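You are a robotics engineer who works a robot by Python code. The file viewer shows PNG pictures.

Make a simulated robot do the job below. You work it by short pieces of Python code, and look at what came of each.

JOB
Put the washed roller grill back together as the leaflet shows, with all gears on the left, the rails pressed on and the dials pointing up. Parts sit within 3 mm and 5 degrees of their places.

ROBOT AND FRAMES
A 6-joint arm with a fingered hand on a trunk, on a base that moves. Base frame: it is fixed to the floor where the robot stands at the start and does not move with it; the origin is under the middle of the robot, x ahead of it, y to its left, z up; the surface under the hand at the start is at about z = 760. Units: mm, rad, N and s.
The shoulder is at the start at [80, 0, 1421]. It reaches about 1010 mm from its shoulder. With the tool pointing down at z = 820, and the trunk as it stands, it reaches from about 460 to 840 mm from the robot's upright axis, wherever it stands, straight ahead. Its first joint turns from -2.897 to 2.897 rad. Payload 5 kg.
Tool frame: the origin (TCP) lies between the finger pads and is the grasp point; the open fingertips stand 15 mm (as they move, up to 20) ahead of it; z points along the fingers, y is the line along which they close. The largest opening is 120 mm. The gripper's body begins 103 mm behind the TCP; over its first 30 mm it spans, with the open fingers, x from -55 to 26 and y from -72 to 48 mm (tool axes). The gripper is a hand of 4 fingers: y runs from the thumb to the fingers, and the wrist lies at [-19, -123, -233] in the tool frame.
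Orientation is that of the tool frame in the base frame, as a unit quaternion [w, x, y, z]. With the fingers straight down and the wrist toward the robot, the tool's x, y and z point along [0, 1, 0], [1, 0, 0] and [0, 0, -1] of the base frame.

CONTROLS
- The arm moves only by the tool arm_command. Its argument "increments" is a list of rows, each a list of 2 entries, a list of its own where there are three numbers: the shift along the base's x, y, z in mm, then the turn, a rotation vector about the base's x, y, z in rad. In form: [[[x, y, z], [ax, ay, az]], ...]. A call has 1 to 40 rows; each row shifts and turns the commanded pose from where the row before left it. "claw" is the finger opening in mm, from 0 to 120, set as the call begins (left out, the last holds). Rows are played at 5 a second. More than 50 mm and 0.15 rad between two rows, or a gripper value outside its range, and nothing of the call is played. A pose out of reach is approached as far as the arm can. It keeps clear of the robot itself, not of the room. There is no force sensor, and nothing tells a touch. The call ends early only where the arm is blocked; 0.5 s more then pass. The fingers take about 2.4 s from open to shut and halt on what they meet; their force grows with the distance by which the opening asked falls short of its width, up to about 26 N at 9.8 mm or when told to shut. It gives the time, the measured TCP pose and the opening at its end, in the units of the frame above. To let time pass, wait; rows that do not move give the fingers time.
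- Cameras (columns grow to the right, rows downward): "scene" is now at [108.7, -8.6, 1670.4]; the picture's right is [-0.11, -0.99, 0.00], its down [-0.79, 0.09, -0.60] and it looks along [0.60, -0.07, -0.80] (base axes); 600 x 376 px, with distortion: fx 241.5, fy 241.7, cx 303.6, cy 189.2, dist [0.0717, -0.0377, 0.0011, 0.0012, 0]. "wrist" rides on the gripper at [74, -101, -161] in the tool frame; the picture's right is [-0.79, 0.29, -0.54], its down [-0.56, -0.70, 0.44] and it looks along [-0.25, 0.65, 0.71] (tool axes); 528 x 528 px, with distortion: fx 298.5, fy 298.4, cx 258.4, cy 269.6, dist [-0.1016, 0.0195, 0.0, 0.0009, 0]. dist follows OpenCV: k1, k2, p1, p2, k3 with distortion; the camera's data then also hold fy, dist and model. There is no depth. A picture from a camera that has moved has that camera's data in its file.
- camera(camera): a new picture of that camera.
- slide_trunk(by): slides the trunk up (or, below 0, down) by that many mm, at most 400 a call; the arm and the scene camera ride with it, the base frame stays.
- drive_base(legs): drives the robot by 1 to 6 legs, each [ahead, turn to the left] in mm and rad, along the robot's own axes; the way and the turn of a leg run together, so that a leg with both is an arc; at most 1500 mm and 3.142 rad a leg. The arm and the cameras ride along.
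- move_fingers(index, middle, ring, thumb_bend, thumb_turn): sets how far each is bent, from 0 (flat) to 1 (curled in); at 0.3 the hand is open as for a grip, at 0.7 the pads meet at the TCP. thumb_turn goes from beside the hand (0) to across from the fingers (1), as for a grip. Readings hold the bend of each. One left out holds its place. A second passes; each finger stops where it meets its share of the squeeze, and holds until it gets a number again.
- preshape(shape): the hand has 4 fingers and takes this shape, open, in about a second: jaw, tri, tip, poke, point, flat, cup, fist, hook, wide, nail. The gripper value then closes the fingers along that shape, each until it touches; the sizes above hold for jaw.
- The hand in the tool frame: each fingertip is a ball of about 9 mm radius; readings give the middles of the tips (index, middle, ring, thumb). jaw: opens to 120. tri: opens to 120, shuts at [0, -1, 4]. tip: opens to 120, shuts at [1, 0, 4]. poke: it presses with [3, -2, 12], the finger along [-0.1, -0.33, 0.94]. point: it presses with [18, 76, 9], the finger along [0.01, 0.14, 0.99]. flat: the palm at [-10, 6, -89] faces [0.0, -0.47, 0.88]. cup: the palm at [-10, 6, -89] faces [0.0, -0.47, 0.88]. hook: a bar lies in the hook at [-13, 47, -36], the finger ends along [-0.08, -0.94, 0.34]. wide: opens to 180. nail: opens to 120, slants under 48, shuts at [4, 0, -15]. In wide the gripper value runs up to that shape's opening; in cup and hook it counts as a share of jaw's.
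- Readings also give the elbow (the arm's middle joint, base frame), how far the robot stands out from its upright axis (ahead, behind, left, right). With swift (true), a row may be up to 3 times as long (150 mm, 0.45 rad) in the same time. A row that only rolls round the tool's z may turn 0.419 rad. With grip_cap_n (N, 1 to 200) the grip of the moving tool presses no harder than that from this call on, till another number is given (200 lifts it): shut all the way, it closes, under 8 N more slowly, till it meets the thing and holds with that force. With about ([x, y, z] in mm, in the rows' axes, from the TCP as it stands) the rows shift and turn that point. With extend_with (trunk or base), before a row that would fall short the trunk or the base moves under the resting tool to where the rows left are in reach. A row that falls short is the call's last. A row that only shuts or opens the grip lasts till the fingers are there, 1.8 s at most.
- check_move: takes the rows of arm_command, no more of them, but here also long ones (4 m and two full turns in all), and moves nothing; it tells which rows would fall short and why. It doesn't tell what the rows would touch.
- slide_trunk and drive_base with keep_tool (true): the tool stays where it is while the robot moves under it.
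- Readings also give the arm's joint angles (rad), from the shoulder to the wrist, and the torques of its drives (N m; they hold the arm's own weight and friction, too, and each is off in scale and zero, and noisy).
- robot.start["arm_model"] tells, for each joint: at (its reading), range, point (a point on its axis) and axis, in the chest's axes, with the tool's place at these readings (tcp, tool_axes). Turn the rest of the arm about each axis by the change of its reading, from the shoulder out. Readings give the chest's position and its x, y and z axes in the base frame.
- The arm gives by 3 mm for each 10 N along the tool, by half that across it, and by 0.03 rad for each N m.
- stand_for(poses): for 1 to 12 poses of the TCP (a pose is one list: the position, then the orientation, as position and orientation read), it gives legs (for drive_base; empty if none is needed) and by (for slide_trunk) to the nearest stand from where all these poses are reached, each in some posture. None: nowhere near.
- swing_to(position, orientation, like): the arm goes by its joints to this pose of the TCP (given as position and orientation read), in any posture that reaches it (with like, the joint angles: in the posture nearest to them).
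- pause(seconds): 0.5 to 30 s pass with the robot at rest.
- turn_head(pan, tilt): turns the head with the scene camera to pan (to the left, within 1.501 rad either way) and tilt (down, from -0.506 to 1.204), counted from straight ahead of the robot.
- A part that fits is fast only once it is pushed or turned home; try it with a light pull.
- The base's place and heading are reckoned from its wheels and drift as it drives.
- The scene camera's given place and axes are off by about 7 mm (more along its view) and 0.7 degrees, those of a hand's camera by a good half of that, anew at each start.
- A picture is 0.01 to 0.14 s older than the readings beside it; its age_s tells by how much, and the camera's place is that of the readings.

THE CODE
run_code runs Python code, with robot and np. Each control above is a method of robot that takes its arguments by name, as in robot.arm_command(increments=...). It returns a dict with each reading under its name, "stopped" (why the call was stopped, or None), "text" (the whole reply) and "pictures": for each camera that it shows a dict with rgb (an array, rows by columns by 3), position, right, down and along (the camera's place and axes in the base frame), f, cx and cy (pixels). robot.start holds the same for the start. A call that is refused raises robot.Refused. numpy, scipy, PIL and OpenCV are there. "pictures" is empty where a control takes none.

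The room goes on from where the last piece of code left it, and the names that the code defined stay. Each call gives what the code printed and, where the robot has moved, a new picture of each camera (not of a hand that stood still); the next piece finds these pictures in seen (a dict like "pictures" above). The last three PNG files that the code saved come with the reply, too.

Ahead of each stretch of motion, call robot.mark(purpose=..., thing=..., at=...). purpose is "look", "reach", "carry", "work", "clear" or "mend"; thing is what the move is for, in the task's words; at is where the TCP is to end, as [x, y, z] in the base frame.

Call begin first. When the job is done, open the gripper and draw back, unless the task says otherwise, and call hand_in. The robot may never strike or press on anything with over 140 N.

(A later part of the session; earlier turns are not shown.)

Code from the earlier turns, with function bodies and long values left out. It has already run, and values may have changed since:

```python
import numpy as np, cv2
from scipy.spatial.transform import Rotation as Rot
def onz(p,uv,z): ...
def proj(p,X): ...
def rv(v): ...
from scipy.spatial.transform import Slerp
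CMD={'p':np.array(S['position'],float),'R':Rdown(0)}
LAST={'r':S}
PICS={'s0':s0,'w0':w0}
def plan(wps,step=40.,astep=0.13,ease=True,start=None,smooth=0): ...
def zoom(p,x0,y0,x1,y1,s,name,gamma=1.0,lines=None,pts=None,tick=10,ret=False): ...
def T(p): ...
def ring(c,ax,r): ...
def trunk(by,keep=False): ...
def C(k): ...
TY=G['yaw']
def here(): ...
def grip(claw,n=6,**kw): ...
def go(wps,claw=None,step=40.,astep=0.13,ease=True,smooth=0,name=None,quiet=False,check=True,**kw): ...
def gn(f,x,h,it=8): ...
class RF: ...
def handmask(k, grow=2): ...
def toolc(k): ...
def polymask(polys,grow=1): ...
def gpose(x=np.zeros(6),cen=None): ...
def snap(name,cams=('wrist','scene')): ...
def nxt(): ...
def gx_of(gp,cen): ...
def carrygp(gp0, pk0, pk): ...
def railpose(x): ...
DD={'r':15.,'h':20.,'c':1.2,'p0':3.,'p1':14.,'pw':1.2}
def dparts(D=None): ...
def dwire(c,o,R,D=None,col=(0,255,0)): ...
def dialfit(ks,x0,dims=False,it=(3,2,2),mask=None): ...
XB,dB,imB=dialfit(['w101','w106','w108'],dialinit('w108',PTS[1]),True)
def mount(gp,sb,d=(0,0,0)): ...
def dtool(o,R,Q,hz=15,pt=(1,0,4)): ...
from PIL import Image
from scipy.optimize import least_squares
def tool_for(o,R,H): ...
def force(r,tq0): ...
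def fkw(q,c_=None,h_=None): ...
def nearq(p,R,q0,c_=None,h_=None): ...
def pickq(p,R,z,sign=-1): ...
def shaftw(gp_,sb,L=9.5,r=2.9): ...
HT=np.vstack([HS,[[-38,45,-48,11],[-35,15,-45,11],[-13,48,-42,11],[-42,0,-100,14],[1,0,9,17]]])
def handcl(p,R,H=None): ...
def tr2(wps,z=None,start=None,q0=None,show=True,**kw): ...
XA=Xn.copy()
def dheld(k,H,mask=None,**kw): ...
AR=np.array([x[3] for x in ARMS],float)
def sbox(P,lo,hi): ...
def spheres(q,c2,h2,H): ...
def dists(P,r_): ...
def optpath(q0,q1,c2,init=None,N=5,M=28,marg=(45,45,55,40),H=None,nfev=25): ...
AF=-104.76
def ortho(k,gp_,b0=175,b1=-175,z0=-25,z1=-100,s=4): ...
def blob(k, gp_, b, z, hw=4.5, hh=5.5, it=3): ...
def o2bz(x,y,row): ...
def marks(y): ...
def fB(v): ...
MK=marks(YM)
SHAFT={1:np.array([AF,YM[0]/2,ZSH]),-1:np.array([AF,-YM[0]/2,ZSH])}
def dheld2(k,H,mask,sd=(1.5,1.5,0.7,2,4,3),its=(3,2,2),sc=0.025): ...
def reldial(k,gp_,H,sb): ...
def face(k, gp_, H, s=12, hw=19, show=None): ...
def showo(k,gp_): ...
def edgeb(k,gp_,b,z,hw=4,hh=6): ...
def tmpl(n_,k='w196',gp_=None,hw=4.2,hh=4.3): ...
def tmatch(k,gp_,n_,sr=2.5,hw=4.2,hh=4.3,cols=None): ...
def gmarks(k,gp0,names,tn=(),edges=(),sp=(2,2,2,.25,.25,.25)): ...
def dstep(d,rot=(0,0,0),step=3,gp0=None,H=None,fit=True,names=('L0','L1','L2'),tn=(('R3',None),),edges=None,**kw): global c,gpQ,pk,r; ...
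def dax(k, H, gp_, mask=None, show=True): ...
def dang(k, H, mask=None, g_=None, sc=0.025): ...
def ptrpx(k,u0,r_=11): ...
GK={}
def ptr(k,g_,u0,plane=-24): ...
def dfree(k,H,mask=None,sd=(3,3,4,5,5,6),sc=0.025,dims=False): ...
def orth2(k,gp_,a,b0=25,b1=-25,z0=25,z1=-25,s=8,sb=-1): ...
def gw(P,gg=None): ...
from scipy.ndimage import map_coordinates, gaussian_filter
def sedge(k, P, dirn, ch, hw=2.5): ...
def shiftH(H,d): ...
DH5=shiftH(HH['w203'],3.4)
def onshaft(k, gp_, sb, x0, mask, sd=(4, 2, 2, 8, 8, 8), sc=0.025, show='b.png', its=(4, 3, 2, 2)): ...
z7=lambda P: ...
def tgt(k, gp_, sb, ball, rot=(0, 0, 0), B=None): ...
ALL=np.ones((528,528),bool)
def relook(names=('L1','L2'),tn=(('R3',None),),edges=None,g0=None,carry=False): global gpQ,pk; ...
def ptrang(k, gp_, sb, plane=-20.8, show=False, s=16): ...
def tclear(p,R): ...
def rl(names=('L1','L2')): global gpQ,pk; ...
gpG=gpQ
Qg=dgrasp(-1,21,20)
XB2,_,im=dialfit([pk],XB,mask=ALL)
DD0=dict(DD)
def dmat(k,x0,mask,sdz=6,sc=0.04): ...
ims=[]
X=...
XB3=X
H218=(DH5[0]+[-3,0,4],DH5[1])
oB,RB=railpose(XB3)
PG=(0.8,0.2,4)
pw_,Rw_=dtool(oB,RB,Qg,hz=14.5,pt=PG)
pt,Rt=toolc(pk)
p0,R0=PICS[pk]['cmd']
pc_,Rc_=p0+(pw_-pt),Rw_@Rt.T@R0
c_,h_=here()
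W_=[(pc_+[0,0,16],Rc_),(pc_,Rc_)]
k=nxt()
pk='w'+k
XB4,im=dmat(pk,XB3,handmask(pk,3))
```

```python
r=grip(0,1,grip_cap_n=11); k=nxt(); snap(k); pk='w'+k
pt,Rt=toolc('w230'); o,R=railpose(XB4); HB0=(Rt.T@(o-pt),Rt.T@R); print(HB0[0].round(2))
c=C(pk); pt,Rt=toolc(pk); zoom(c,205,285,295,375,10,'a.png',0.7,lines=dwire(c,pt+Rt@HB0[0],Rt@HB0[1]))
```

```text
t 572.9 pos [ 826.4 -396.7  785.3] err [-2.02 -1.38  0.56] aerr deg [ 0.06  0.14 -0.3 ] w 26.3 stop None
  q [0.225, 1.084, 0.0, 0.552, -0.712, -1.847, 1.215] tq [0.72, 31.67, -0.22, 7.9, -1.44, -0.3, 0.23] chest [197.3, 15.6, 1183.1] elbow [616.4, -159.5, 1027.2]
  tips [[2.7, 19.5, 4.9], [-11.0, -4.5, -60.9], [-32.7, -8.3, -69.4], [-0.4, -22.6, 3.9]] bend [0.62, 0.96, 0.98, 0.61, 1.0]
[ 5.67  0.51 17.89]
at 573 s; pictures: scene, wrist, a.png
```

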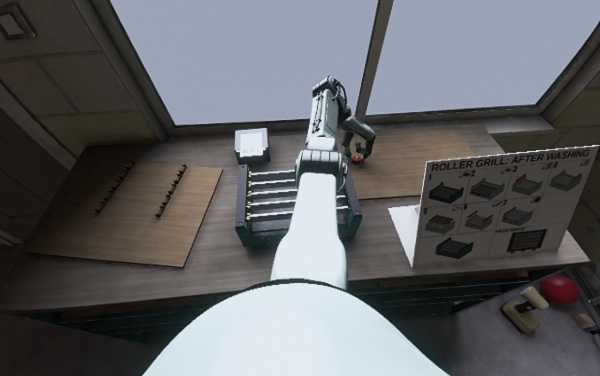

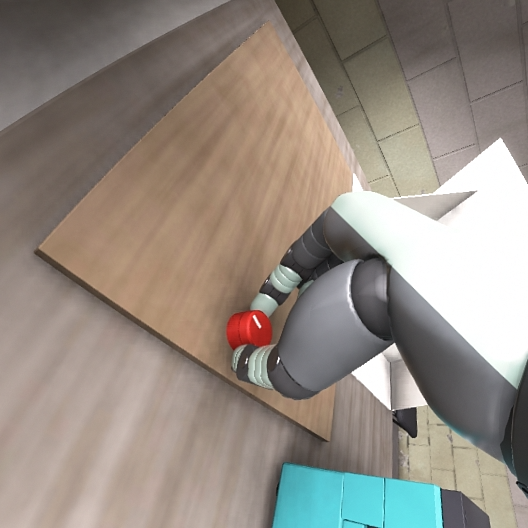

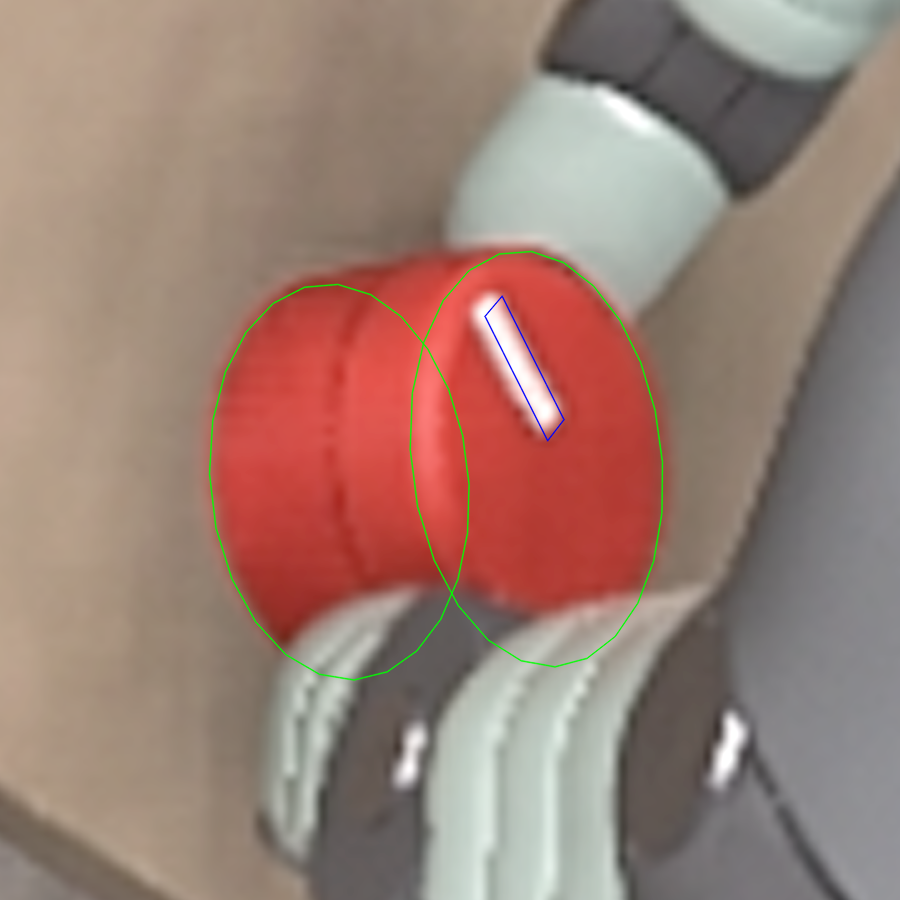

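```python
z10=lambda P:[(205+x/10,285+y/10) for x,y in P]
MB_=polymask([z10([(440,240),(450,190),(540,70),(580,0),(900,0),(900,200),(730,200),(640,318),(600,280),(560,250),(510,238)]),z10([(255,800),(265,690),(290,635),(350,597),(420,582),(470,587),(540,608),(600,598),(705,580),(760,450),(900,160),(900,900),(290,900)])])
def dheld3(k,H,mask,sd=(2,2,2,3,3,5),sc=0.03,show='b.png',gam=0.6):
    # held dial; x = two shifts across the view ray, one along it, three turns
    c=C(k); pt,Rt=toolc(k); o,R=pt+Rt@H[0],Rt@H[1]; u=proj(c,np.vstack([ring(o,R[:,2],15),ring(o+R[:,2]*21,R[:,2],15)])); F=RF(c,[*(u.min(0)-7),*(u.max(0)+8)],mask,ss=5,sig=2)
    v=o+R[:,2]*14-c['position']; v/=np.linalg.norm(v); e1=np.cross(v,R[:,1]); e1/=np.linalg.norm(e1); B=np.c_[e1,np.cross(v,e1),v]
    def ps(x): R2=R@rv(np.radians(x[3:])); return o+R[:,2]*14+B@x[:3]-R2[:,2]*14,R2
    g_=lambda x:[(*ps(x),dparts(),0)]; sd=np.array(sd,float); h=np.array([.2,.2,1.2,1,1,1.5]); x=np.zeros(6); f=lambda x:np.r_[F.res(g_(x),sc=sc)*0.3,x/sd]
    for r_ in(3,2,2): F.band(g_(x),r=r_); x,cs=gn(f,x,h,4)
    o2,R2=ps(x); print(k,'dx',x.round(2),'cost',round(cs/F.sel.sum(),3),'back in tool',(Rt.T@(o2-pt)).round(2),'pinch level',(Rt.T@(o2+R2[:,2]*14.7-pt)).round(2))
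    if show: Image.fromarray(np.hstack([zoom(c,215,295,285,365,9,'',gam,lines=dwire(c,o2,R2),ret=True),zoom(c,215,295,285,365,9,'',gam,ret=True)])).save(show)
    return (Rt.T@(o2-pt),Rt.T@R2)
HB1=dheld3(pk,HB0,MB_,sd=(2,2,0.5,2,2,5))
SB=1; ZMT=1490; c2=c_.copy(); c2[2]=ZMT
pm,Rm_=tool_for(*mount(gpG,1,(-42,0,8)),HB1); pf,Rf=tool_for(*mount(gpG,1,(0,0,0)),HB1)
qm=pickq(pm,Rm_,ZMT); qf=pickq(pf,Rf,ZMT); print(qm.round(2),qf.round(2),tclear(pf,Rf),handcl(pf,Rf))
st=(CMD['p']+[0,0,ZMT-c_[2]],CMD['R']); q0=nearq(*st,np.array(LAST['r']['joint angles']),c2,h_)
QS=optpath(q0,qm,c2,N=6,M=32); WP=[fkw(q,c2,h_) for q in QS]; WP[-1]=(pm,Rm_)
tr2(WP,z=ZMT,start=st,step=45,astep=0.145); print(len(plan(WP,45,0.145,start=st)[0]))
```

```text
w231 dx [0.57 0.32 0.28 0.01 0.46 3.38] cost 0.175 back in tool [ 5.96  1.04 18.11] pinch level [0.73 1.1  4.37]
[-1.34 -0.11  0.    0.95 -1.14 -1.88 -2.76] [-1.16 -0.06  0.    0.86 -1.26 -1.75 -2.77] (np.float64(13.8), 17) [ -8.57  11.9  342.13]
cost 23.23
[ 896. -170. 1088.] [ 0.2   1.07  0.56 -0.73 -1.85  1.16] lim 0.16 dq 0.06 hand [197. 304. 246.] arm [344. 448. 278.]
[ 889. -146. 1081.] [ 0.16  1.05  0.55 -0.76 -1.86  1.06] lim 0.15 dq 0.10 hand [184. 298. 246.] arm [333. 435. 282.]
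[ 882. -123. 1075.] [ 0.11  1.04  0.54 -0.79 -1.87  0.96] lim 0.14 dq 0.10 hand [175. 292. 247.] arm [322. 423. 288.]
[ 874. -100. 1070.] [ 0.07  1.02  0.53 -0.82 -1.88  0.86] lim 0.13 dq 0.10 hand [167. 287. 249.] arm [310. 411. 295.]
[ 865.  -78. 1065.] [ 0.02  1.01  0.52 -0.85 -1.89  0.76] lim 0.12 dq 0.10 hand [160. 283. 254.] arm [297. 399. 303.]
[ 857.  -56. 1060.] [-0.02  0.99  0.51 -0.88 -1.9   0.66] lim 0.11 dq 0.10 hand [154. 279. 260.] arm [283. 386. 313.]
[ 848.  -35. 1056.] [-0.07  0.97  0.5  -0.91 -1.91  0.56] lim 0.10 dq 0.10 hand [148. 275. 268.] arm [268. 372. 324.]
[ 839.  -13. 1052.] [-0.12  0.95  0.49 -0.94 -1.91  0.46] lim 0.10 dq 0.10 hand [143. 271. 278.] arm [252. 358. 336.]
[ 830.    8. 1047.] [-0.17  0.93  0.48 -0.97 -1.91  0.36] lim 0.10 dq 0.10 hand [138. 267. 289.] arm [235. 344. 349.]
[ 821.   29. 1043.] [-0.22  0.91  0.48 -0.99 -1.92  0.27] lim 0.09 dq 0.10 hand [132. 261. 301.] arm [216. 329. 363.]
[ 811.   49. 1039.] [-0.27  0.89  0.47 -1.02 -1.92  0.17] lim 0.09 dq 0.10 hand [127. 251. 313.] arm [197. 315. 377.]
[ 802.   69. 1035.] [-0.32  0.87  0.46 -1.04 -1.92  0.08] lim 0.09 dq 0.10 hand [119. 241. 326.] arm [180. 300. 392.]
[ 792.   89. 1031.] [-0.38  0.84  0.46 -1.07 -1.92 -0.02] lim 0.09 dq 0.10 hand [106. 228. 340.] arm [167. 285. 408.]
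[ 782.  108. 1027.] [-0.43  0.82  0.46 -1.09 -1.92 -0.12] lim 0.09 dq 0.10 hand [ 93. 215. 353.] arm [158. 271. 423.]
[ 772.  126. 1024.] [-0.49  0.79  0.45 -1.11 -1.92 -0.22] lim 0.09 dq 0.10 hand [ 75. 203. 367.] arm [154. 256. 438.]
[ 762.  145. 1020.] [-0.54  0.76  0.45 -1.14 -1.92 -0.32] lim 0.09 dq 0.10 hand [ 60. 190. 382.] arm [155. 242. 453.]
[ 752.  163. 1016.] [-0.6   0.74  0.46 -1.16 -1.92 -0.42] lim 0.09 dq 0.10 hand [ 51. 178. 396.] arm [158. 227. 467.]
[ 741.  180. 1012.] [-0.65  0.71  0.46 -1.18 -1.92 -0.52] lim 0.09 dq 0.10 hand [ 47. 166. 410.] arm [162. 213. 481.]
[ 730.  196. 1008.] [-0.7   0.68  0.46 -1.21 -1.92 -0.62] lim 0.09 dq 0.10 hand [ 48. 155. 423.] arm [166. 199. 494.]
[ 718.  212. 1004.] [-0.76  0.65  0.47 -1.23 -1.92 -0.73] lim 0.09 dq 0.11 hand [ 47. 145. 436.] arm [171. 185. 505.]
[706. 227. 998.] [-0.81  0.61  0.48 -1.25 -1.92 -0.84] lim 0.09 dq 0.10 hand [ 45. 136. 449.] arm [174. 170. 510.]
[693. 241. 992.] [-0.87  0.58  0.49 -1.27 -1.92 -0.94] lim 0.09 dq 0.11 hand [ 45. 127. 461.] arm [176. 156. 514.]
[680. 253. 986.] [-0.92  0.54  0.5  -1.29 -1.92 -1.06] lim 0.09 dq 0.11 hand [ 46. 116. 472.] arm [177. 143. 517.]
[667. 265. 979.] [-0.97  0.5   0.52 -1.31 -1.92 -1.17] lim 0.09 dq 0.11 hand [ 47. 104. 483.] arm [176. 129. 519.]
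[653. 275. 971.] [-1.02  0.46  0.53 -1.33 -1.92 -1.28] lim 0.09 dq 0.11 hand [ 47.  92. 492.] arm [174. 116. 519.]
[639. 283. 963.] [-1.08  0.42  0.56 -1.35 -1.92 -1.4 ] lim 0.09 dq 0.12 hand [ 47.  81. 500.] arm [174. 101. 519.]
[625. 290. 953.] [-1.13  0.37  0.58 -1.37 -1.91 -1.52] lim 0.10 dq 0.12 hand [ 45.  72. 500.] arm [175.  89. 516.]
[611. 295. 943.] [-1.18  0.32  0.62 -1.38 -1.91 -1.64] lim 0.10 dq 0.12 hand [ 44.  64. 499.] arm [178.  79. 512.]
[595. 298. 932.] [-1.23  0.27  0.65 -1.39 -1.91 -1.76] lim 0.10 dq 0.12 hand [ 46.  57. 497.] arm [181.  73. 504.]
[579. 298. 919.] [-1.29  0.22  0.69 -1.4  -1.91 -1.88] lim 0.10 dq 0.12 hand [ 52.  51. 493.] arm [186.  74. 495.]
[561. 295. 906.] [-1.36  0.16  0.73 -1.39 -1.91 -2.  ] lim 0.10 dq 0.12 hand [ 59.  46. 487.] arm [191.  81. 483.]
[543. 289. 892.] [-1.43  0.1   0.78 -1.38 -1.91 -2.12] lim 0.10 dq 0.12 hand [ 63.  50. 476.] arm [198.  93. 469.]
[528. 276. 878.] [-1.49  0.03  0.83 -1.35 -1.92 -2.24] lim 0.09 dq 0.12 hand [ 64.  50. 462.] arm [204. 106. 453.]
[518. 258. 862.] [-1.54 -0.03  0.88 -1.31 -1.92 -2.36] lim 0.09 dq 0.12 hand [ 60.  52. 444.] arm [206. 114. 437.]
[518. 234. 846.] [-1.54 -0.07  0.92 -1.27 -1.92 -2.47] lim 0.09 dq 0.12 hand [ 53.  46. 418.] arm [200. 113. 425.]
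[524. 206. 831.] [-1.5  -0.09  0.94 -1.22 -1.91 -2.58] lim 0.10 dq 0.10 hand [ 46.  37. 394.] arm [188. 104. 418.]
[531. 178. 816.] [-1.43 -0.1   0.94 -1.18 -1.9  -2.67] lim 0.11 dq 0.09 hand [ 39.  28. 369.] arm [174.  91. 397.]
[535. 157. 805.] [-1.36 -0.11  0.95 -1.15 -1.89 -2.73] lim 0.12 dq 0.06 hand [ 35.  22. 351.] arm [162.  81. 382.]
[536. 148. 801.] [-1.34 -0.11  0.95 -1.14 -1.88 -2.76] lim 0.13 dq 0.03 hand [ 34.  19. 344.] arm [158.  77. 376.]
39
at 573 s; pictures: b.png
```

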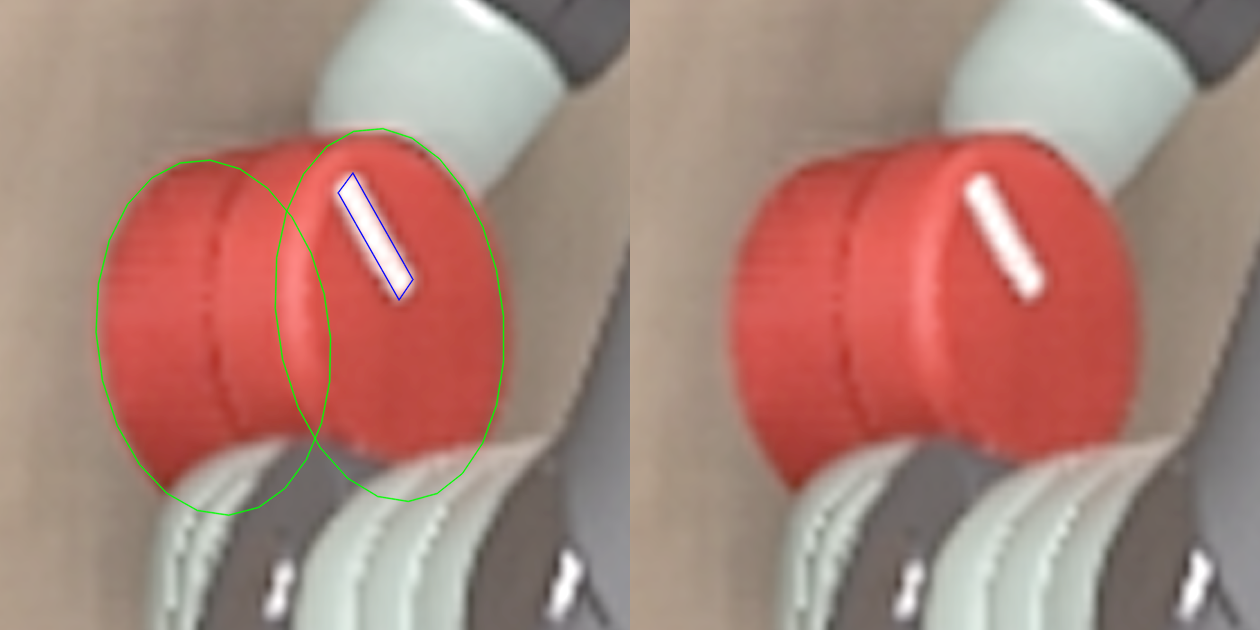

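```python
c=C('s229'); RKP=[]
for u0,u1 in[((186,166),(160,216)),((132,161),(96,213))]:
    a_,b_=[onz(c,np.array([u],float),790)[0] for u in(u0,u1)]; print(T(a_).round(0),T(b_).round(0)); RKP+=[a_+(b_-a_)*f_+[0,0,dz] for f_ in np.linspace(-0.05,1.05,20) for dz in(-15,0,15)]
RKP=np.array(RKP); print('rack clearance',min((np.linalg.norm(spheres(q,c2,h_,HT)[0][:,None]-RKP[None],axis=2).min(1)-np.r_[HT[:,3],AR]).min() for q in QS).round(0))
robot.mark(purpose='carry',thing='dial 2',at=pf.round(1).tolist())
r=trunk(ZMT-c_[2]); k=nxt(); snap(k); pk='w'+k; print(r['fingertips'],r['width'])
HB2=dheld3(pk,HB1,MB_,sd=(2,2,0.5,3,3,5))
rows,ps=plan(WP,45,0.145); print(len(rows),robot.check_move(increments=rows[:40])['text'][:300])
```

```text
[907. 421. 790.] [707. 456. 790.]
[946. 613. 790.] [735. 647. 790.]
rack clearance 127.0
t 578.1 pos [ 826.7 -397.2 1092. ] err [-1.72 -1.88  4.06] aerr deg [ 0.06  0.14 -0.3 ] w 25.9 stop None
  q [0.225, 1.08, 0.0, 0.567, -0.714, -1.855, 1.208] tq [0.84, 31.22, -0.5, 8.43, -1.5, -0.41, 0.15] chest [196.9, 14.0, 1486.3] elbow [620.5, -160.2, 1329.9]
[[1.1, 21.9, 4.4], [-10.1, -3.7, -70.4], [-32.6, -5.4, -78.1], [1.3, -23.3, 2.8]] 25.9
w232 dx [ 0.45 -0.02  0.73 -1.82 -0.43 -1.88] cost 0.273 back in tool [ 6.1   1.93 18.83] pinch level [0.91 1.52 5.08]
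39 every row is in reach
fingertips at the last pose, as now bent (base frame): [[554.0, -8.0, 811.0], [488.0, 36.0, 818.0], [473.0, 37.0, 801.0], [562.0, 33.0, 799.0]]
at 578 s; pictures: scene, wrist, b.png
```

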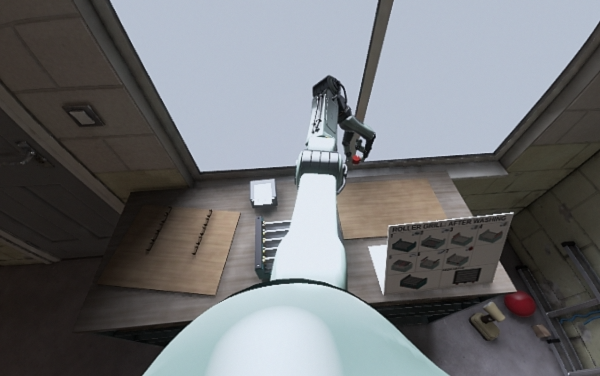

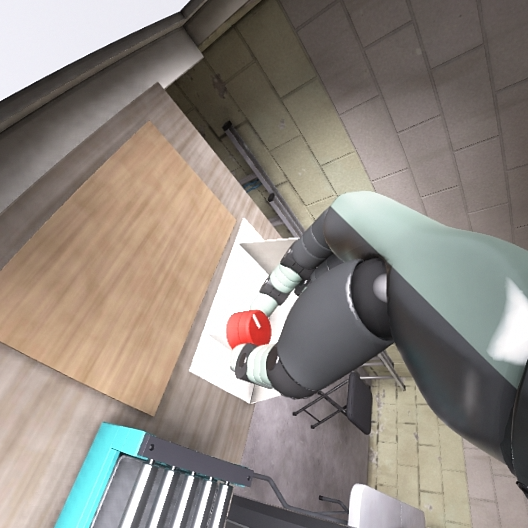

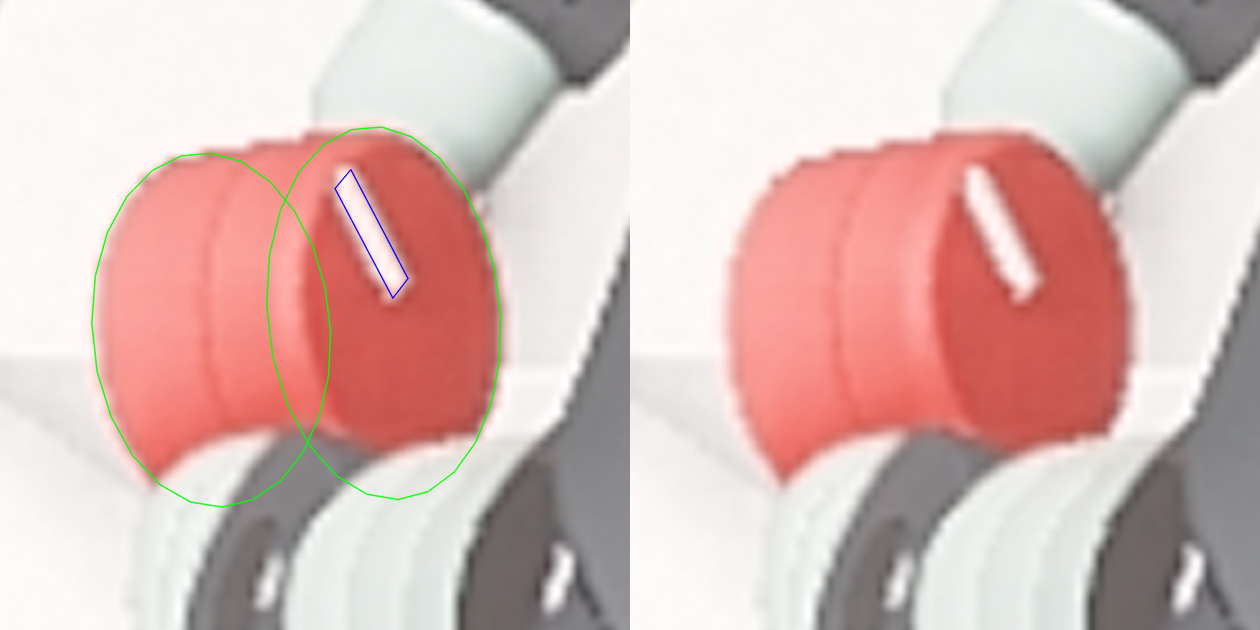

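```python
r=go(WP,step=45,astep=0.145,check=False); tq0=np.array(r['joint torques']); print(r['fingertips'],r['width'])
k=nxt(); snap(k); pk='w'+k; gpQ=gpG
Image.fromarray(showo(pk,gpQ)).save('a.png'); Image.fromarray(cv2.resize((255*(C(pk)['rgb']/255.)**0.7).astype(np.uint8),None,fx=2,fy=2,interpolation=cv2.INTER_CUBIC)).save('b.png')
```

```text
t 586.4 pos [553.3  11.1 804.9] err [-2.8  -2.46  4.07] aerr deg [ 0.18 -0.18  0.09] w 25.5 stop None
  q [-1.34, -0.134, 0.0, 1.0, -1.145, -1.895, -2.78] tq [0.85, 4.22, 0.1, 4.08, -1.49, -1.73, 0.13] chest [196.9, 15.7, 1488.1] elbow [266.3, -15.6, 1078.3]
[[1.1, 21.9, 4.4], [-10.1, -3.7, -70.4], [-32.6, -5.4, -78.1], [1.3, -23.3, 2.8]] 25.5
at 586 s; pictures: scene, wrist, a.png, b.png
```

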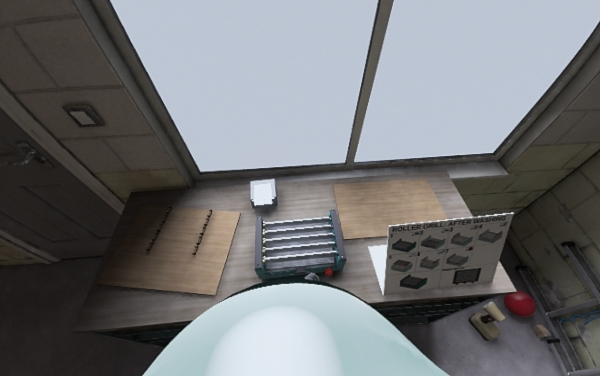

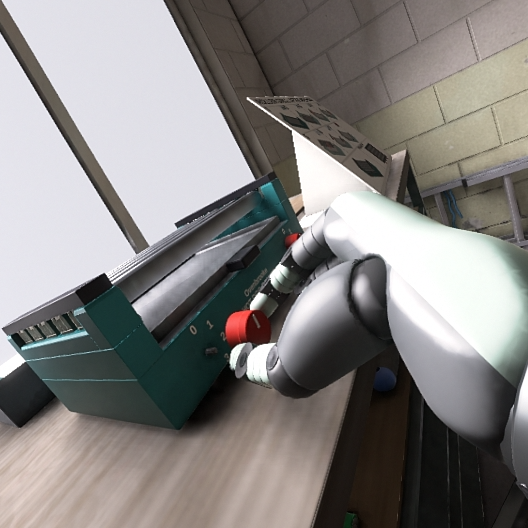

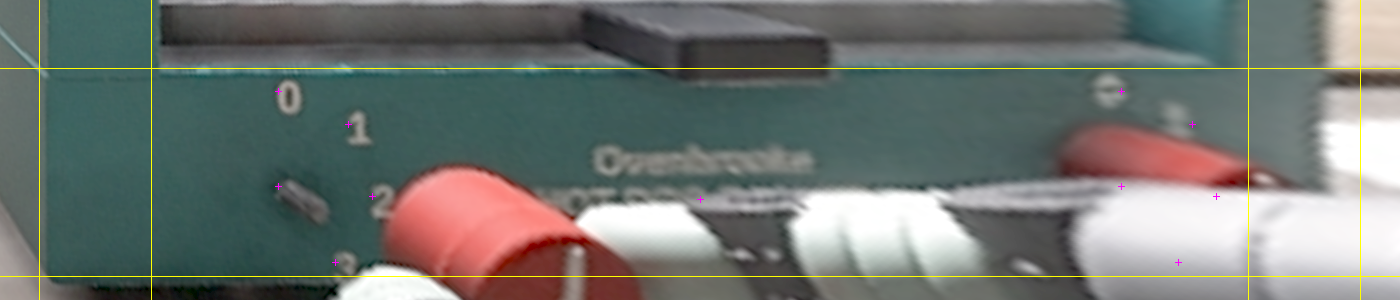

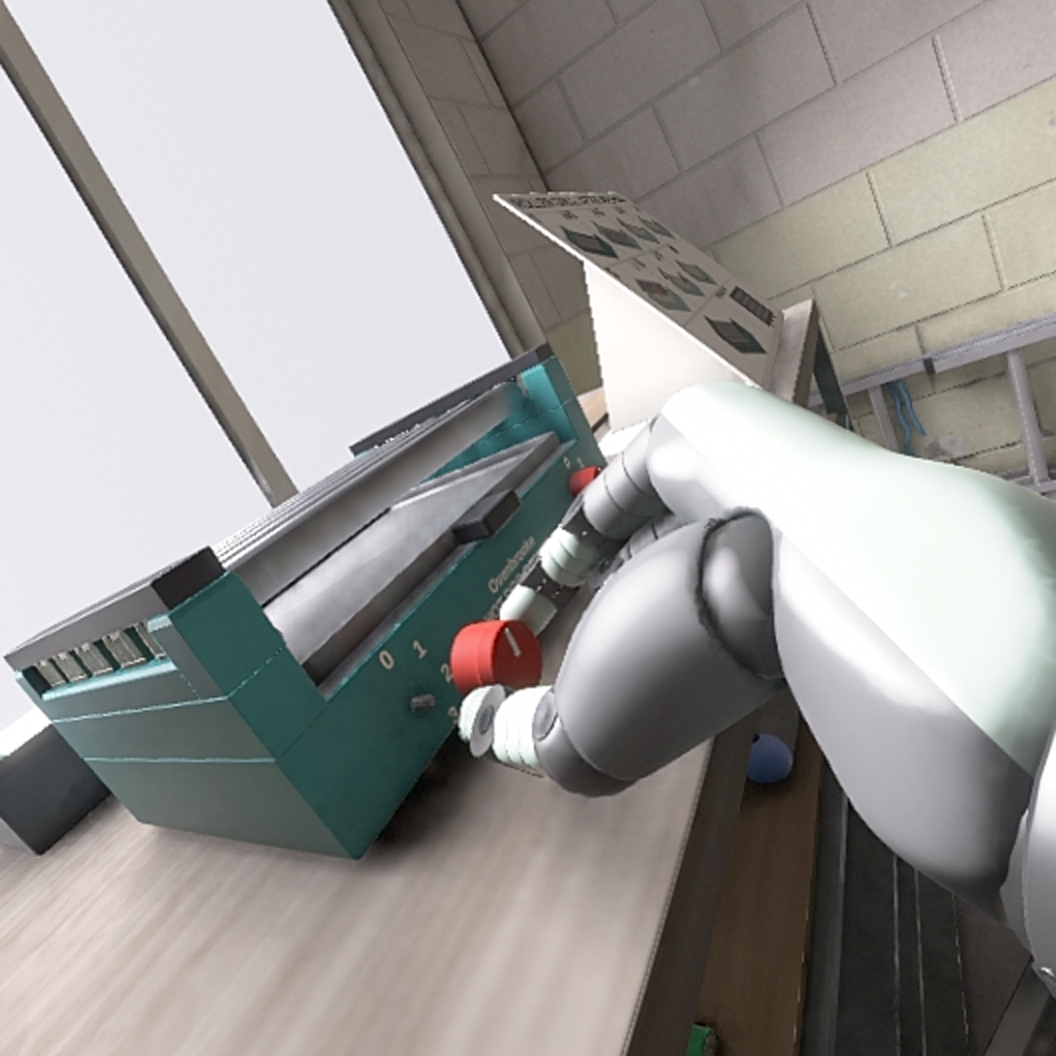

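```python
def gfit(k,gp0,names,segs,sp=(4,4,3,.3,.3,.8),hw=(3.5,1.6,1.2),show='a.png',occ=None):
    c=C(k); I=(c['rgb'].astype(float)/255); cen_=gpose()[0]+gpose()[1]@SHAFT[SB]; x0=gx_of(gp0,cen_); sp=np.array(sp); x=np.zeros(6)
    for w_ in hw:
        gp_=gpose(x0+x,cen_); ob={n_:blob(k,gp_,MK[n_][1],MK[n_][2],hw=4.0,hh=4.6)[0] for n_ in names}; E=[]
        for A_,B_ in segs:
            A_,B_=np.array(A_,float),np.array(B_,float)
            for t0,t1 in((0,.5),(.5,1)):
                P=A_+(B_-A_)*np.linspace(t0,t1,14)[:,None]; u=proj(c,gp_[0]+P@gp_[1].T); t=u[-1]-u[0]; n=np.array([-t[1],t[0]])/np.linalg.norm(t); s=np.arange(-w_-1,w_+1.01,.1)
                pr=np.stack([np.mean([map_coordinates(I[...,j],[p[1]+s*n[1],p[0]+s*n[0]],order=1) for p in u],0) for j in range(3)],1); gr=np.linalg.norm(np.gradient(gaussian_filter(pr,(3,0)),axis=0),axis=1); gr[abs(s)>w_]*=0.3
                i=np.argmax(gr); m=abs(s-s[i])<1.0; wg=np.clip(gr-0.5*gr[i],0,None)*m; E.append((P[7]*.5+P[6]*.5,n,(u[7]*.5+u[6]*.5)@n+(wg*s).sum()/wg.sum()))
        def f(x):
            o_,R_=gpose(x0+x,cen_); return np.r_[np.concatenate([(proj(c,o_+R_@MK[n_])[0]-u)/0.18 for n_,u in ob.items()]),[(proj(c,o_+R_@P)[0]@n-d)/0.35 for P,n,d in E],x/sp]
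        so=least_squares(f,x,loss='soft_l1'); x=so.x
    gp_=gpose(x0+x,cen_); print(k,'grill dx',x.round(2),'res',so.fun[:-6].round(1),'sd',np.sqrt(np.diag(np.linalg.inv(so.jac.T@so.jac)))[:3].round(2))
    if show: zoom(c,0,160,330,450,3.6,show,0.6,lines=[(gp_[0]+np.array(s_,float)@gp_[1].T,(255,255,0)) for s_ in segs]+shaftw(gp_,SB),pts=gp_[0]+np.array([MK[n_] for n_ in names])@gp_[1].T)
    return gp_
BW=165.14; ZB=-94.04
SEG=[((AF,BW,-90),(AF,BW,-5)),((AF,137.08,-38),(AF,137.08,-20)),((AF,160,ZB),(AF,125,ZB)),((AF+5,BW,ZB),(95,BW,ZB)),((-AF,BW,-88),(-AF,BW,-55)),((AF,-BW,-45),(AF,-BW,-3)),((AF,132,-42.2),(AF,40,-42.2))]
gpQ=gfit(pk,gpG,('L0','L1','R0'),SEG); GK[pk]=gpQ; kB0=pk
HB3=dheld3(pk,HB1,MB_,sd=(2,2,0.5,3,3,5)); reldial(pk,gpQ,HB3,SB)
HBf=dheld3(pk,HB1,MB_,sd=(2,2,6,3,3,5),show=None); reldial(pk,gpQ,HBf,SB)
```

```text
w233 grill dx [-0.32 -2.25 -1.11 -0.16  0.46  0.85] res [-1.1  1.2 -1.3  1.   0.  -0.6  3.2  2.3  1.4  3.  -1.  -1.  -0.9 -0.4 -0.6 -0.1  1.5  1.5  0.5 -0. ] sd [0.33 0.26 0.21]
w233 dx [ 0.49  0.02  0.26 -1.77 -1.67  0.45] cost 0.27 back in tool [ 6.58  1.83 18.33] pinch level [1.09 1.33 4.7 ]
dial back rel. shaft foot (a,b,z) [-43.83  -1.66  14.55] rot about a,b,z [-0.07 -2.2  -2.58]
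w233 dx [ 0.52  0.02  0.64 -1.83 -1.72  0.29] cost 0.27 back in tool [ 6.48  2.04 18.63] pinch level [0.99 1.52 5.01]
dial back rel. shaft foot (a,b,z) [-43.58  -1.92  14.42] rot about a,b,z [ 0.1  -2.25 -2.64]
at 586 s; pictures: a.png, b.png
```

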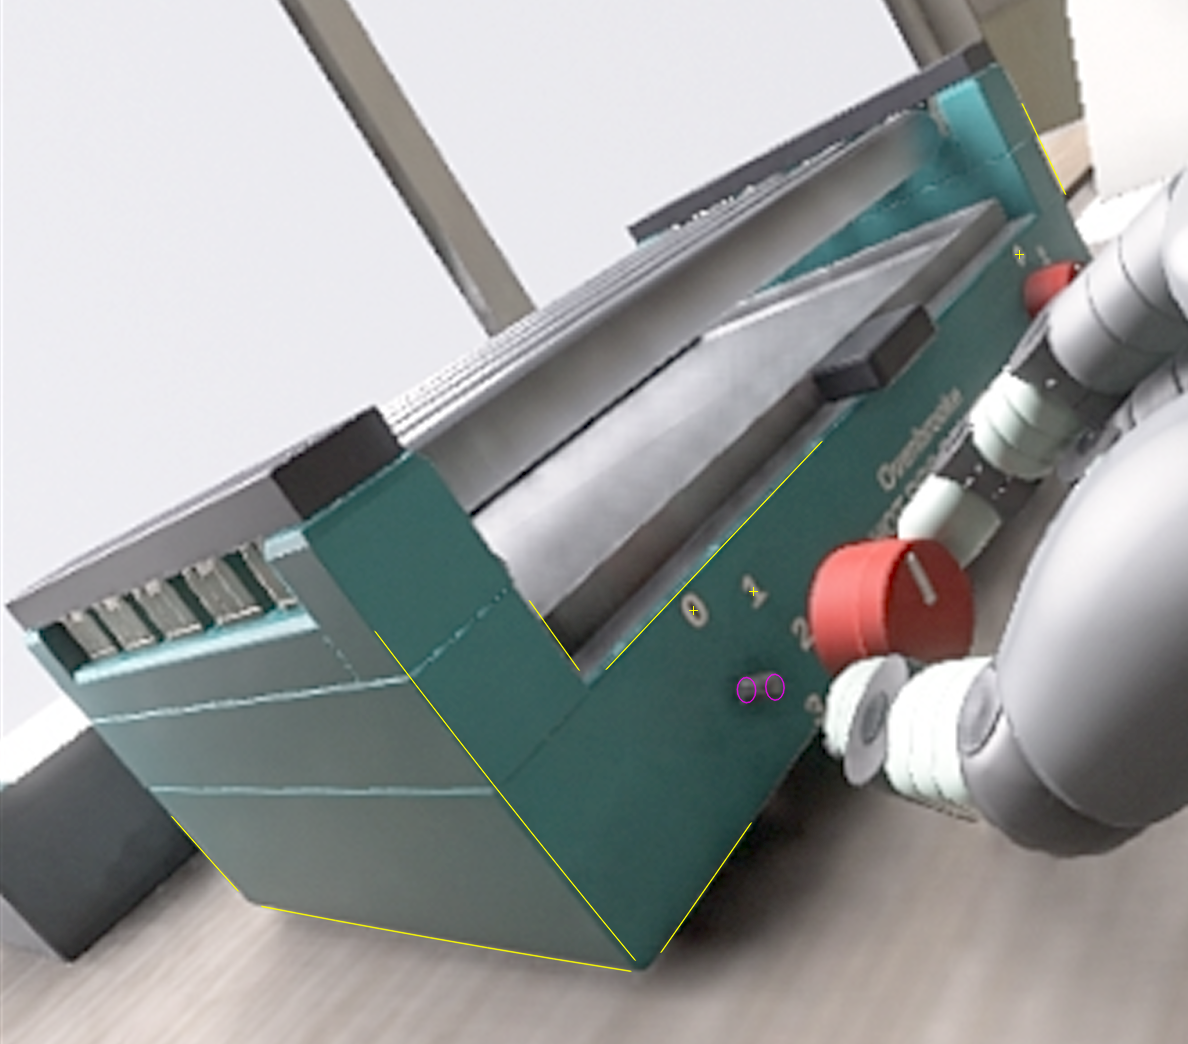

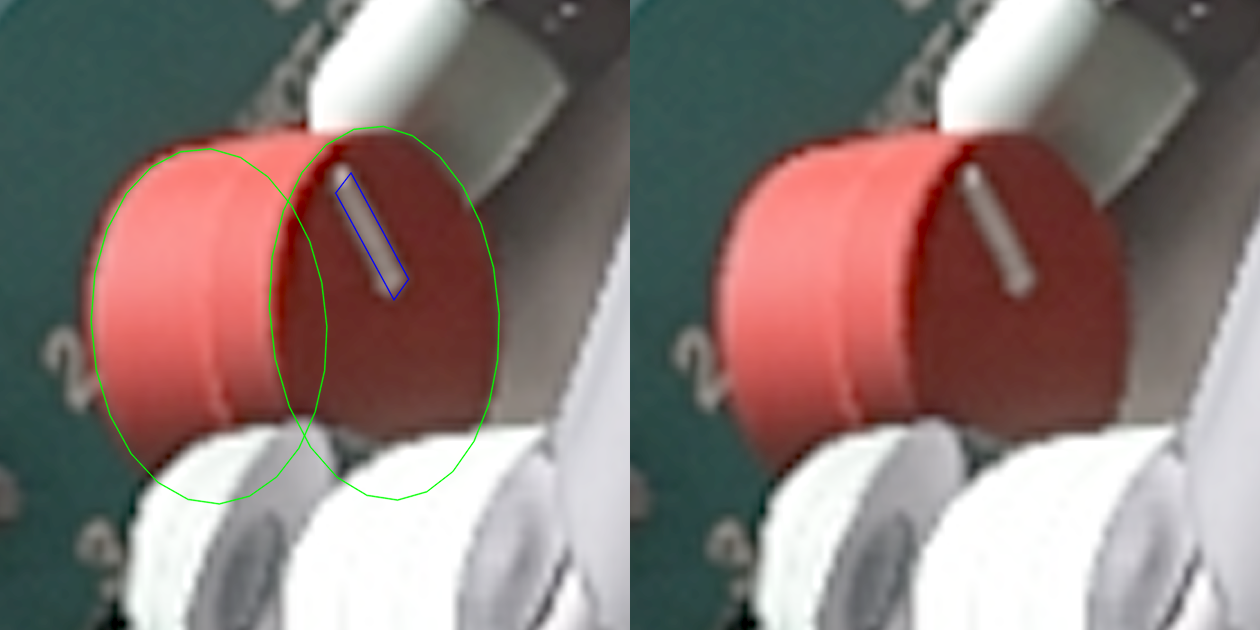

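```python
z9=lambda P:[(215+x/9,295+y/9) for x,y in P]
MB2=polymask([z9([(305,125),(308,80),(380,0),(630,0),(630,100),(565,100),(478,208),(455,170),(420,140),(370,126)]),z9([(120,630),(125,500),(170,455),(230,428),(310,412),(335,432),(380,438),(440,424),(560,422),(600,280),(630,220),(630,630)]),z9([(40,330),(85,325),(88,410),(40,410)]),z9([(210,120),(260,30),(350,0),(305,90),(300,120)])])
HB3=dheld3(pk,HB1,MB2,sd=(2,2,0.5,3,3,5),gam=0.7); reldial(pk,gpQ,HB3,SB)
HBf=dheld3(pk,HB1,MB2,sd=(2,2,6,3,3,5),show=None); reldial(pk,gpQ,HBf,SB)
c=C(pk); Image.fromarray(np.hstack([zoom(c,185,315,230,365,14,'',0.5,lines=shaftw(gpQ,SB),pts=gpQ[0]+np.array([MK[n_] for n_ in('L0','L1','L2','L3')])@gpQ[1].T,ret=True),zoom(c,185,315,230,365,14,'',0.5,ret=True)])).save('a.png')
print('cam',(gpQ[1].T@(c['position']-gpQ[0])-SHAFT[1]).round(1))
```

```text
w233 dx [ 0.5  -0.03  0.22 -1.84 -1.82  0.29] cost 0.173 back in tool [ 6.63  1.8  18.32] pinch level [1.11 1.27 4.7 ]
dial back rel. shaft foot (a,b,z) [-43.82  -1.61  14.59] rot about a,b,z [ 0.1  -2.36 -2.65]
w233 dx [ 0.53 -0.05  0.65 -1.83 -1.87 -0.26] cost 0.171 back in tool [ 6.51  1.99 18.67] pinch level [0.99 1.47 5.06]
dial back rel. shaft foot (a,b,z) [-43.53  -1.87  14.43] rot about a,b,z [ 0.64 -2.42 -2.63]
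cam [-191.8  140.4  108.8]
at 586 s; pictures: b.png, a.png
```

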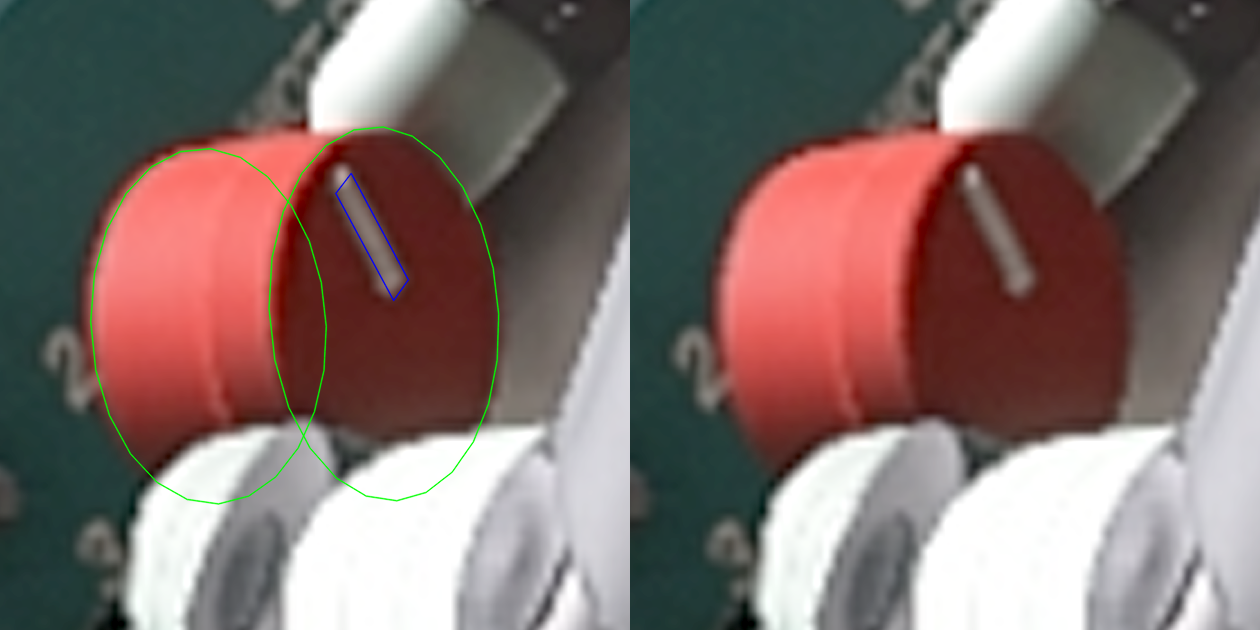

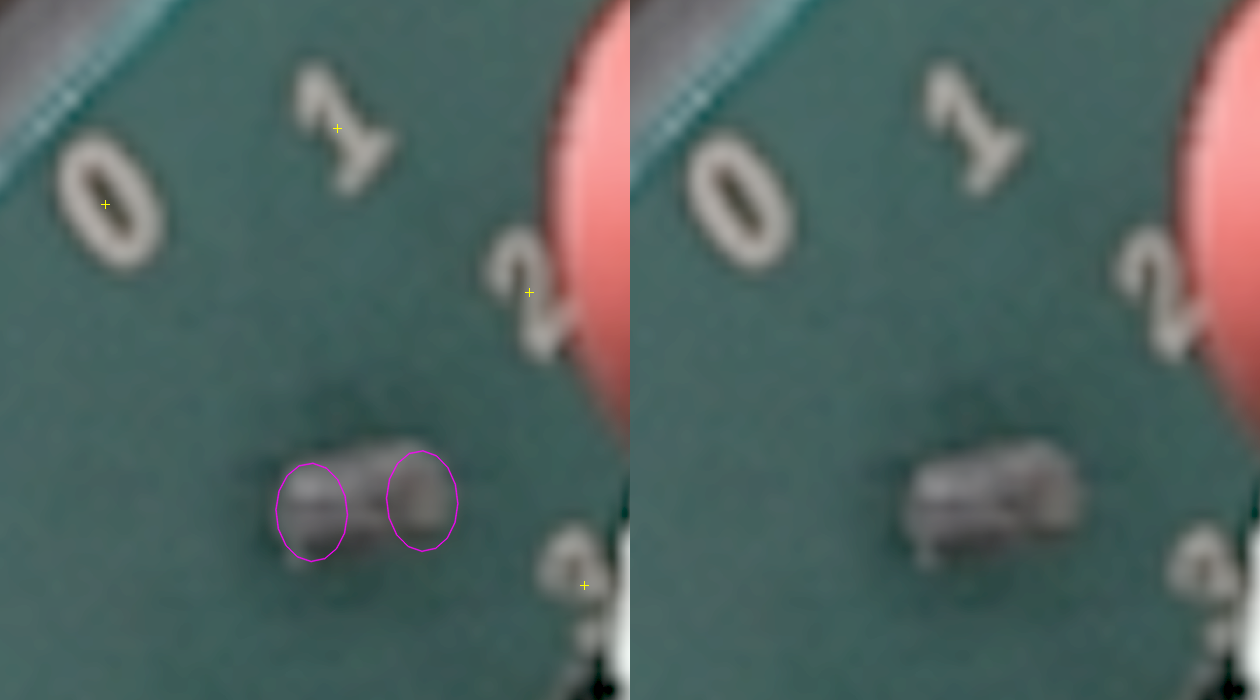

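```python
def blendH(H1,H2,f): 
    R=Slerp([0,1],Rot.from_matrix(np.array([H1[1],H2[1]])))(f).as_matrix(); cen=H2[0]+H2[1][:,2]*12; return (cen-R[:,2]*12,R)
HB=shiftH(blendH(HB1,HB3,0.65),0.3); reldial(pk,gpQ,HB,SB)
def dtgt(k,gp_,H,d,rot=(0,0,0)):
    o,Rm=mount(gp_,SB,d); pw,Rw=tool_for(o,rv(gp_[1]@np.radians(rot))@Rm,H); pt,Rt=toolc(k); p0,R0=PICS[k]['cmd']; return p0+(pw-pt),Rw@Rt.T@R0
W_=[dtgt(pk,gpQ,HB,(-26,0,3)),dtgt(pk,gpQ,HB,(-14,0,0))]; tr2(W_,step=10); print(tclear(W_[-1][0]+[0,0,4],W_[-1][1]))
robot.mark(purpose='carry',thing='dial 2',at=dtgt(pk,gpQ,HB,(0,0,0))[0].round(1).tolist())
r=go(W_,step=10,smooth=1,check=False); print('force',(gpQ[1].T@force(r,tq0)).round(1)); tq3=np.array(r['joint torques'])
k=nxt(); snap(k); pk='w'+k
zoom(C(pk),0,160,330,450,3.6,'a.png',0.6,lines=[(gpQ[0]+np.array(s_,float)@gpQ[1].T,(255,255,0)) for s_ in SEG]+shaftw(gpQ,SB))
```

```text
dial back rel. shaft foot (a,b,z) [-44.    -1.28  14.59] rot about a,b,z [ 0.2  -1.73 -2.  ]
[541. 148. 798.] [-1.32 -0.11  0.95 -1.16 -1.86 -2.77] lim 0.15 dq 0.05 hand [ 29.  17. 343.] arm [154.  73. 375.]
[549. 149. 793.] [-1.29 -0.11  0.94 -1.18 -1.82 -2.79] lim 0.19 dq 0.04 hand [ 21.  13. 342.] arm [147.  66. 372.]
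[557. 149. 789.] [-1.25 -0.11  0.93 -1.21 -1.78 -2.8 ] lim 0.20 dq 0.04 hand [ 13.  10. 341.] arm [139.  58. 370.]
[564. 149. 788.] [-1.22 -0.1   0.91 -1.23 -1.76 -2.8 ] lim 0.20 dq 0.03 hand [  6.   8. 341.] arm [132.  51. 370.]
[566. 149. 787.] [-1.21 -0.09  0.9  -1.24 -1.75 -2.8 ] lim 0.20 dq 0.01 hand [  4.   7. 341.] arm [130.  49. 369.]
(np.float64(11.7), 13)
t 587.7 pos [583.8   5.9 792.3] err [-1.69 -1.73  5.4 ] aerr deg [-0.02  0.03  0.02] w 25.5 stop None
  q [-1.215, -0.108, 0.0, 0.941, -1.239, -1.761, -2.815] tq [0.61, 4.75, -0.24, 4.53, -1.5, -1.67, 0.15] chest [196.9, 15.6, 1488.1] elbow [273.3, -4.1, 1081.0]
force [ 0.9 -0.8 -0.1]
at 588 s; pictures: scene, wrist, a.png
```

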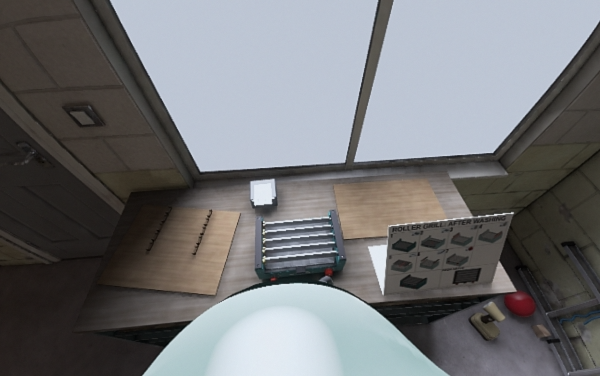

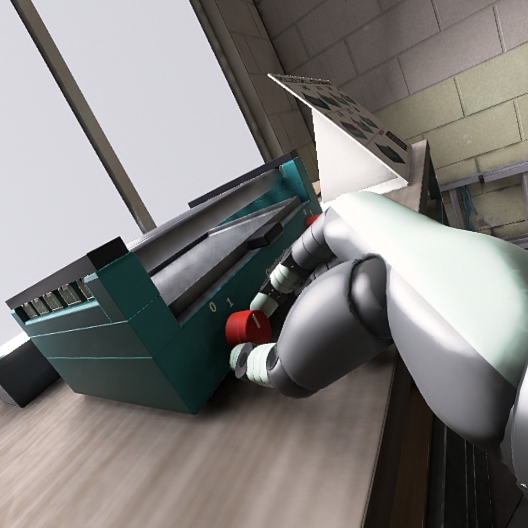

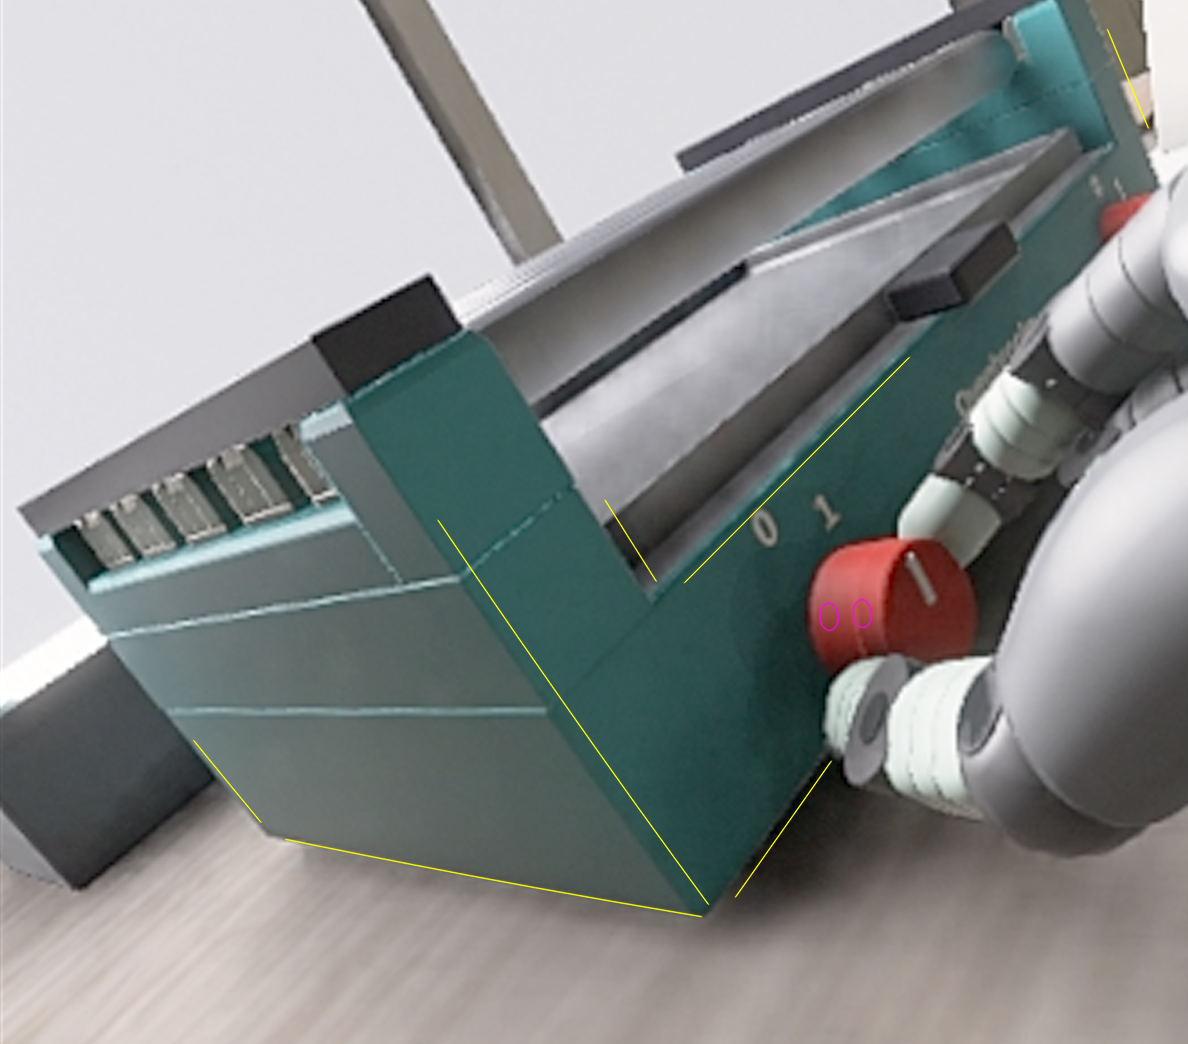

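```python
g1=carrygp(gpQ,kB0,pk); gpQ=gfit(pk,g1,('L0','L1','R0'),SEG,sp=(2.5,2.5,2.5,.25,.25,.25),hw=(4,2,1.2,1.2)); GK[pk]=gpQ
reldial(pk,gpQ,HB,SB); H_=dheld3(pk,HB3,MB2,sd=(2,2,0.5,3,3,5),gam=0.7); reldial(pk,gpQ,H_,SB)
```

```text
w234 grill dx [-0.82 -1.02 -0.05  0.22  0.17 -0.02] res [-2.5  0.3 -1.2  3.3 -0.2 -1.3  3.3  2.2  1.5  2.6 -1.1 -1.2 -1.5 -0.8 -0.4 -0.1  1.3  1.9  0.9  0.5] sd [0.31 0.27 0.2 ]
dial back rel. shaft foot (a,b,z) [-13.16   1.     0.01] rot about a,b,z [-0.23 -0.17  0.02]
w234 dx [ 0.03 -0.    0.33  0.64  0.12  0.14] cost 0.128 back in tool [ 6.56  1.81 18.59] pinch level [1.03 1.45 4.98]
dial back rel. shaft foot (a,b,z) [-12.73   0.62  -0.15] rot about a,b,z [-0.47 -0.69  0.02]
at 588 s; pictures: a.png, b.png
```

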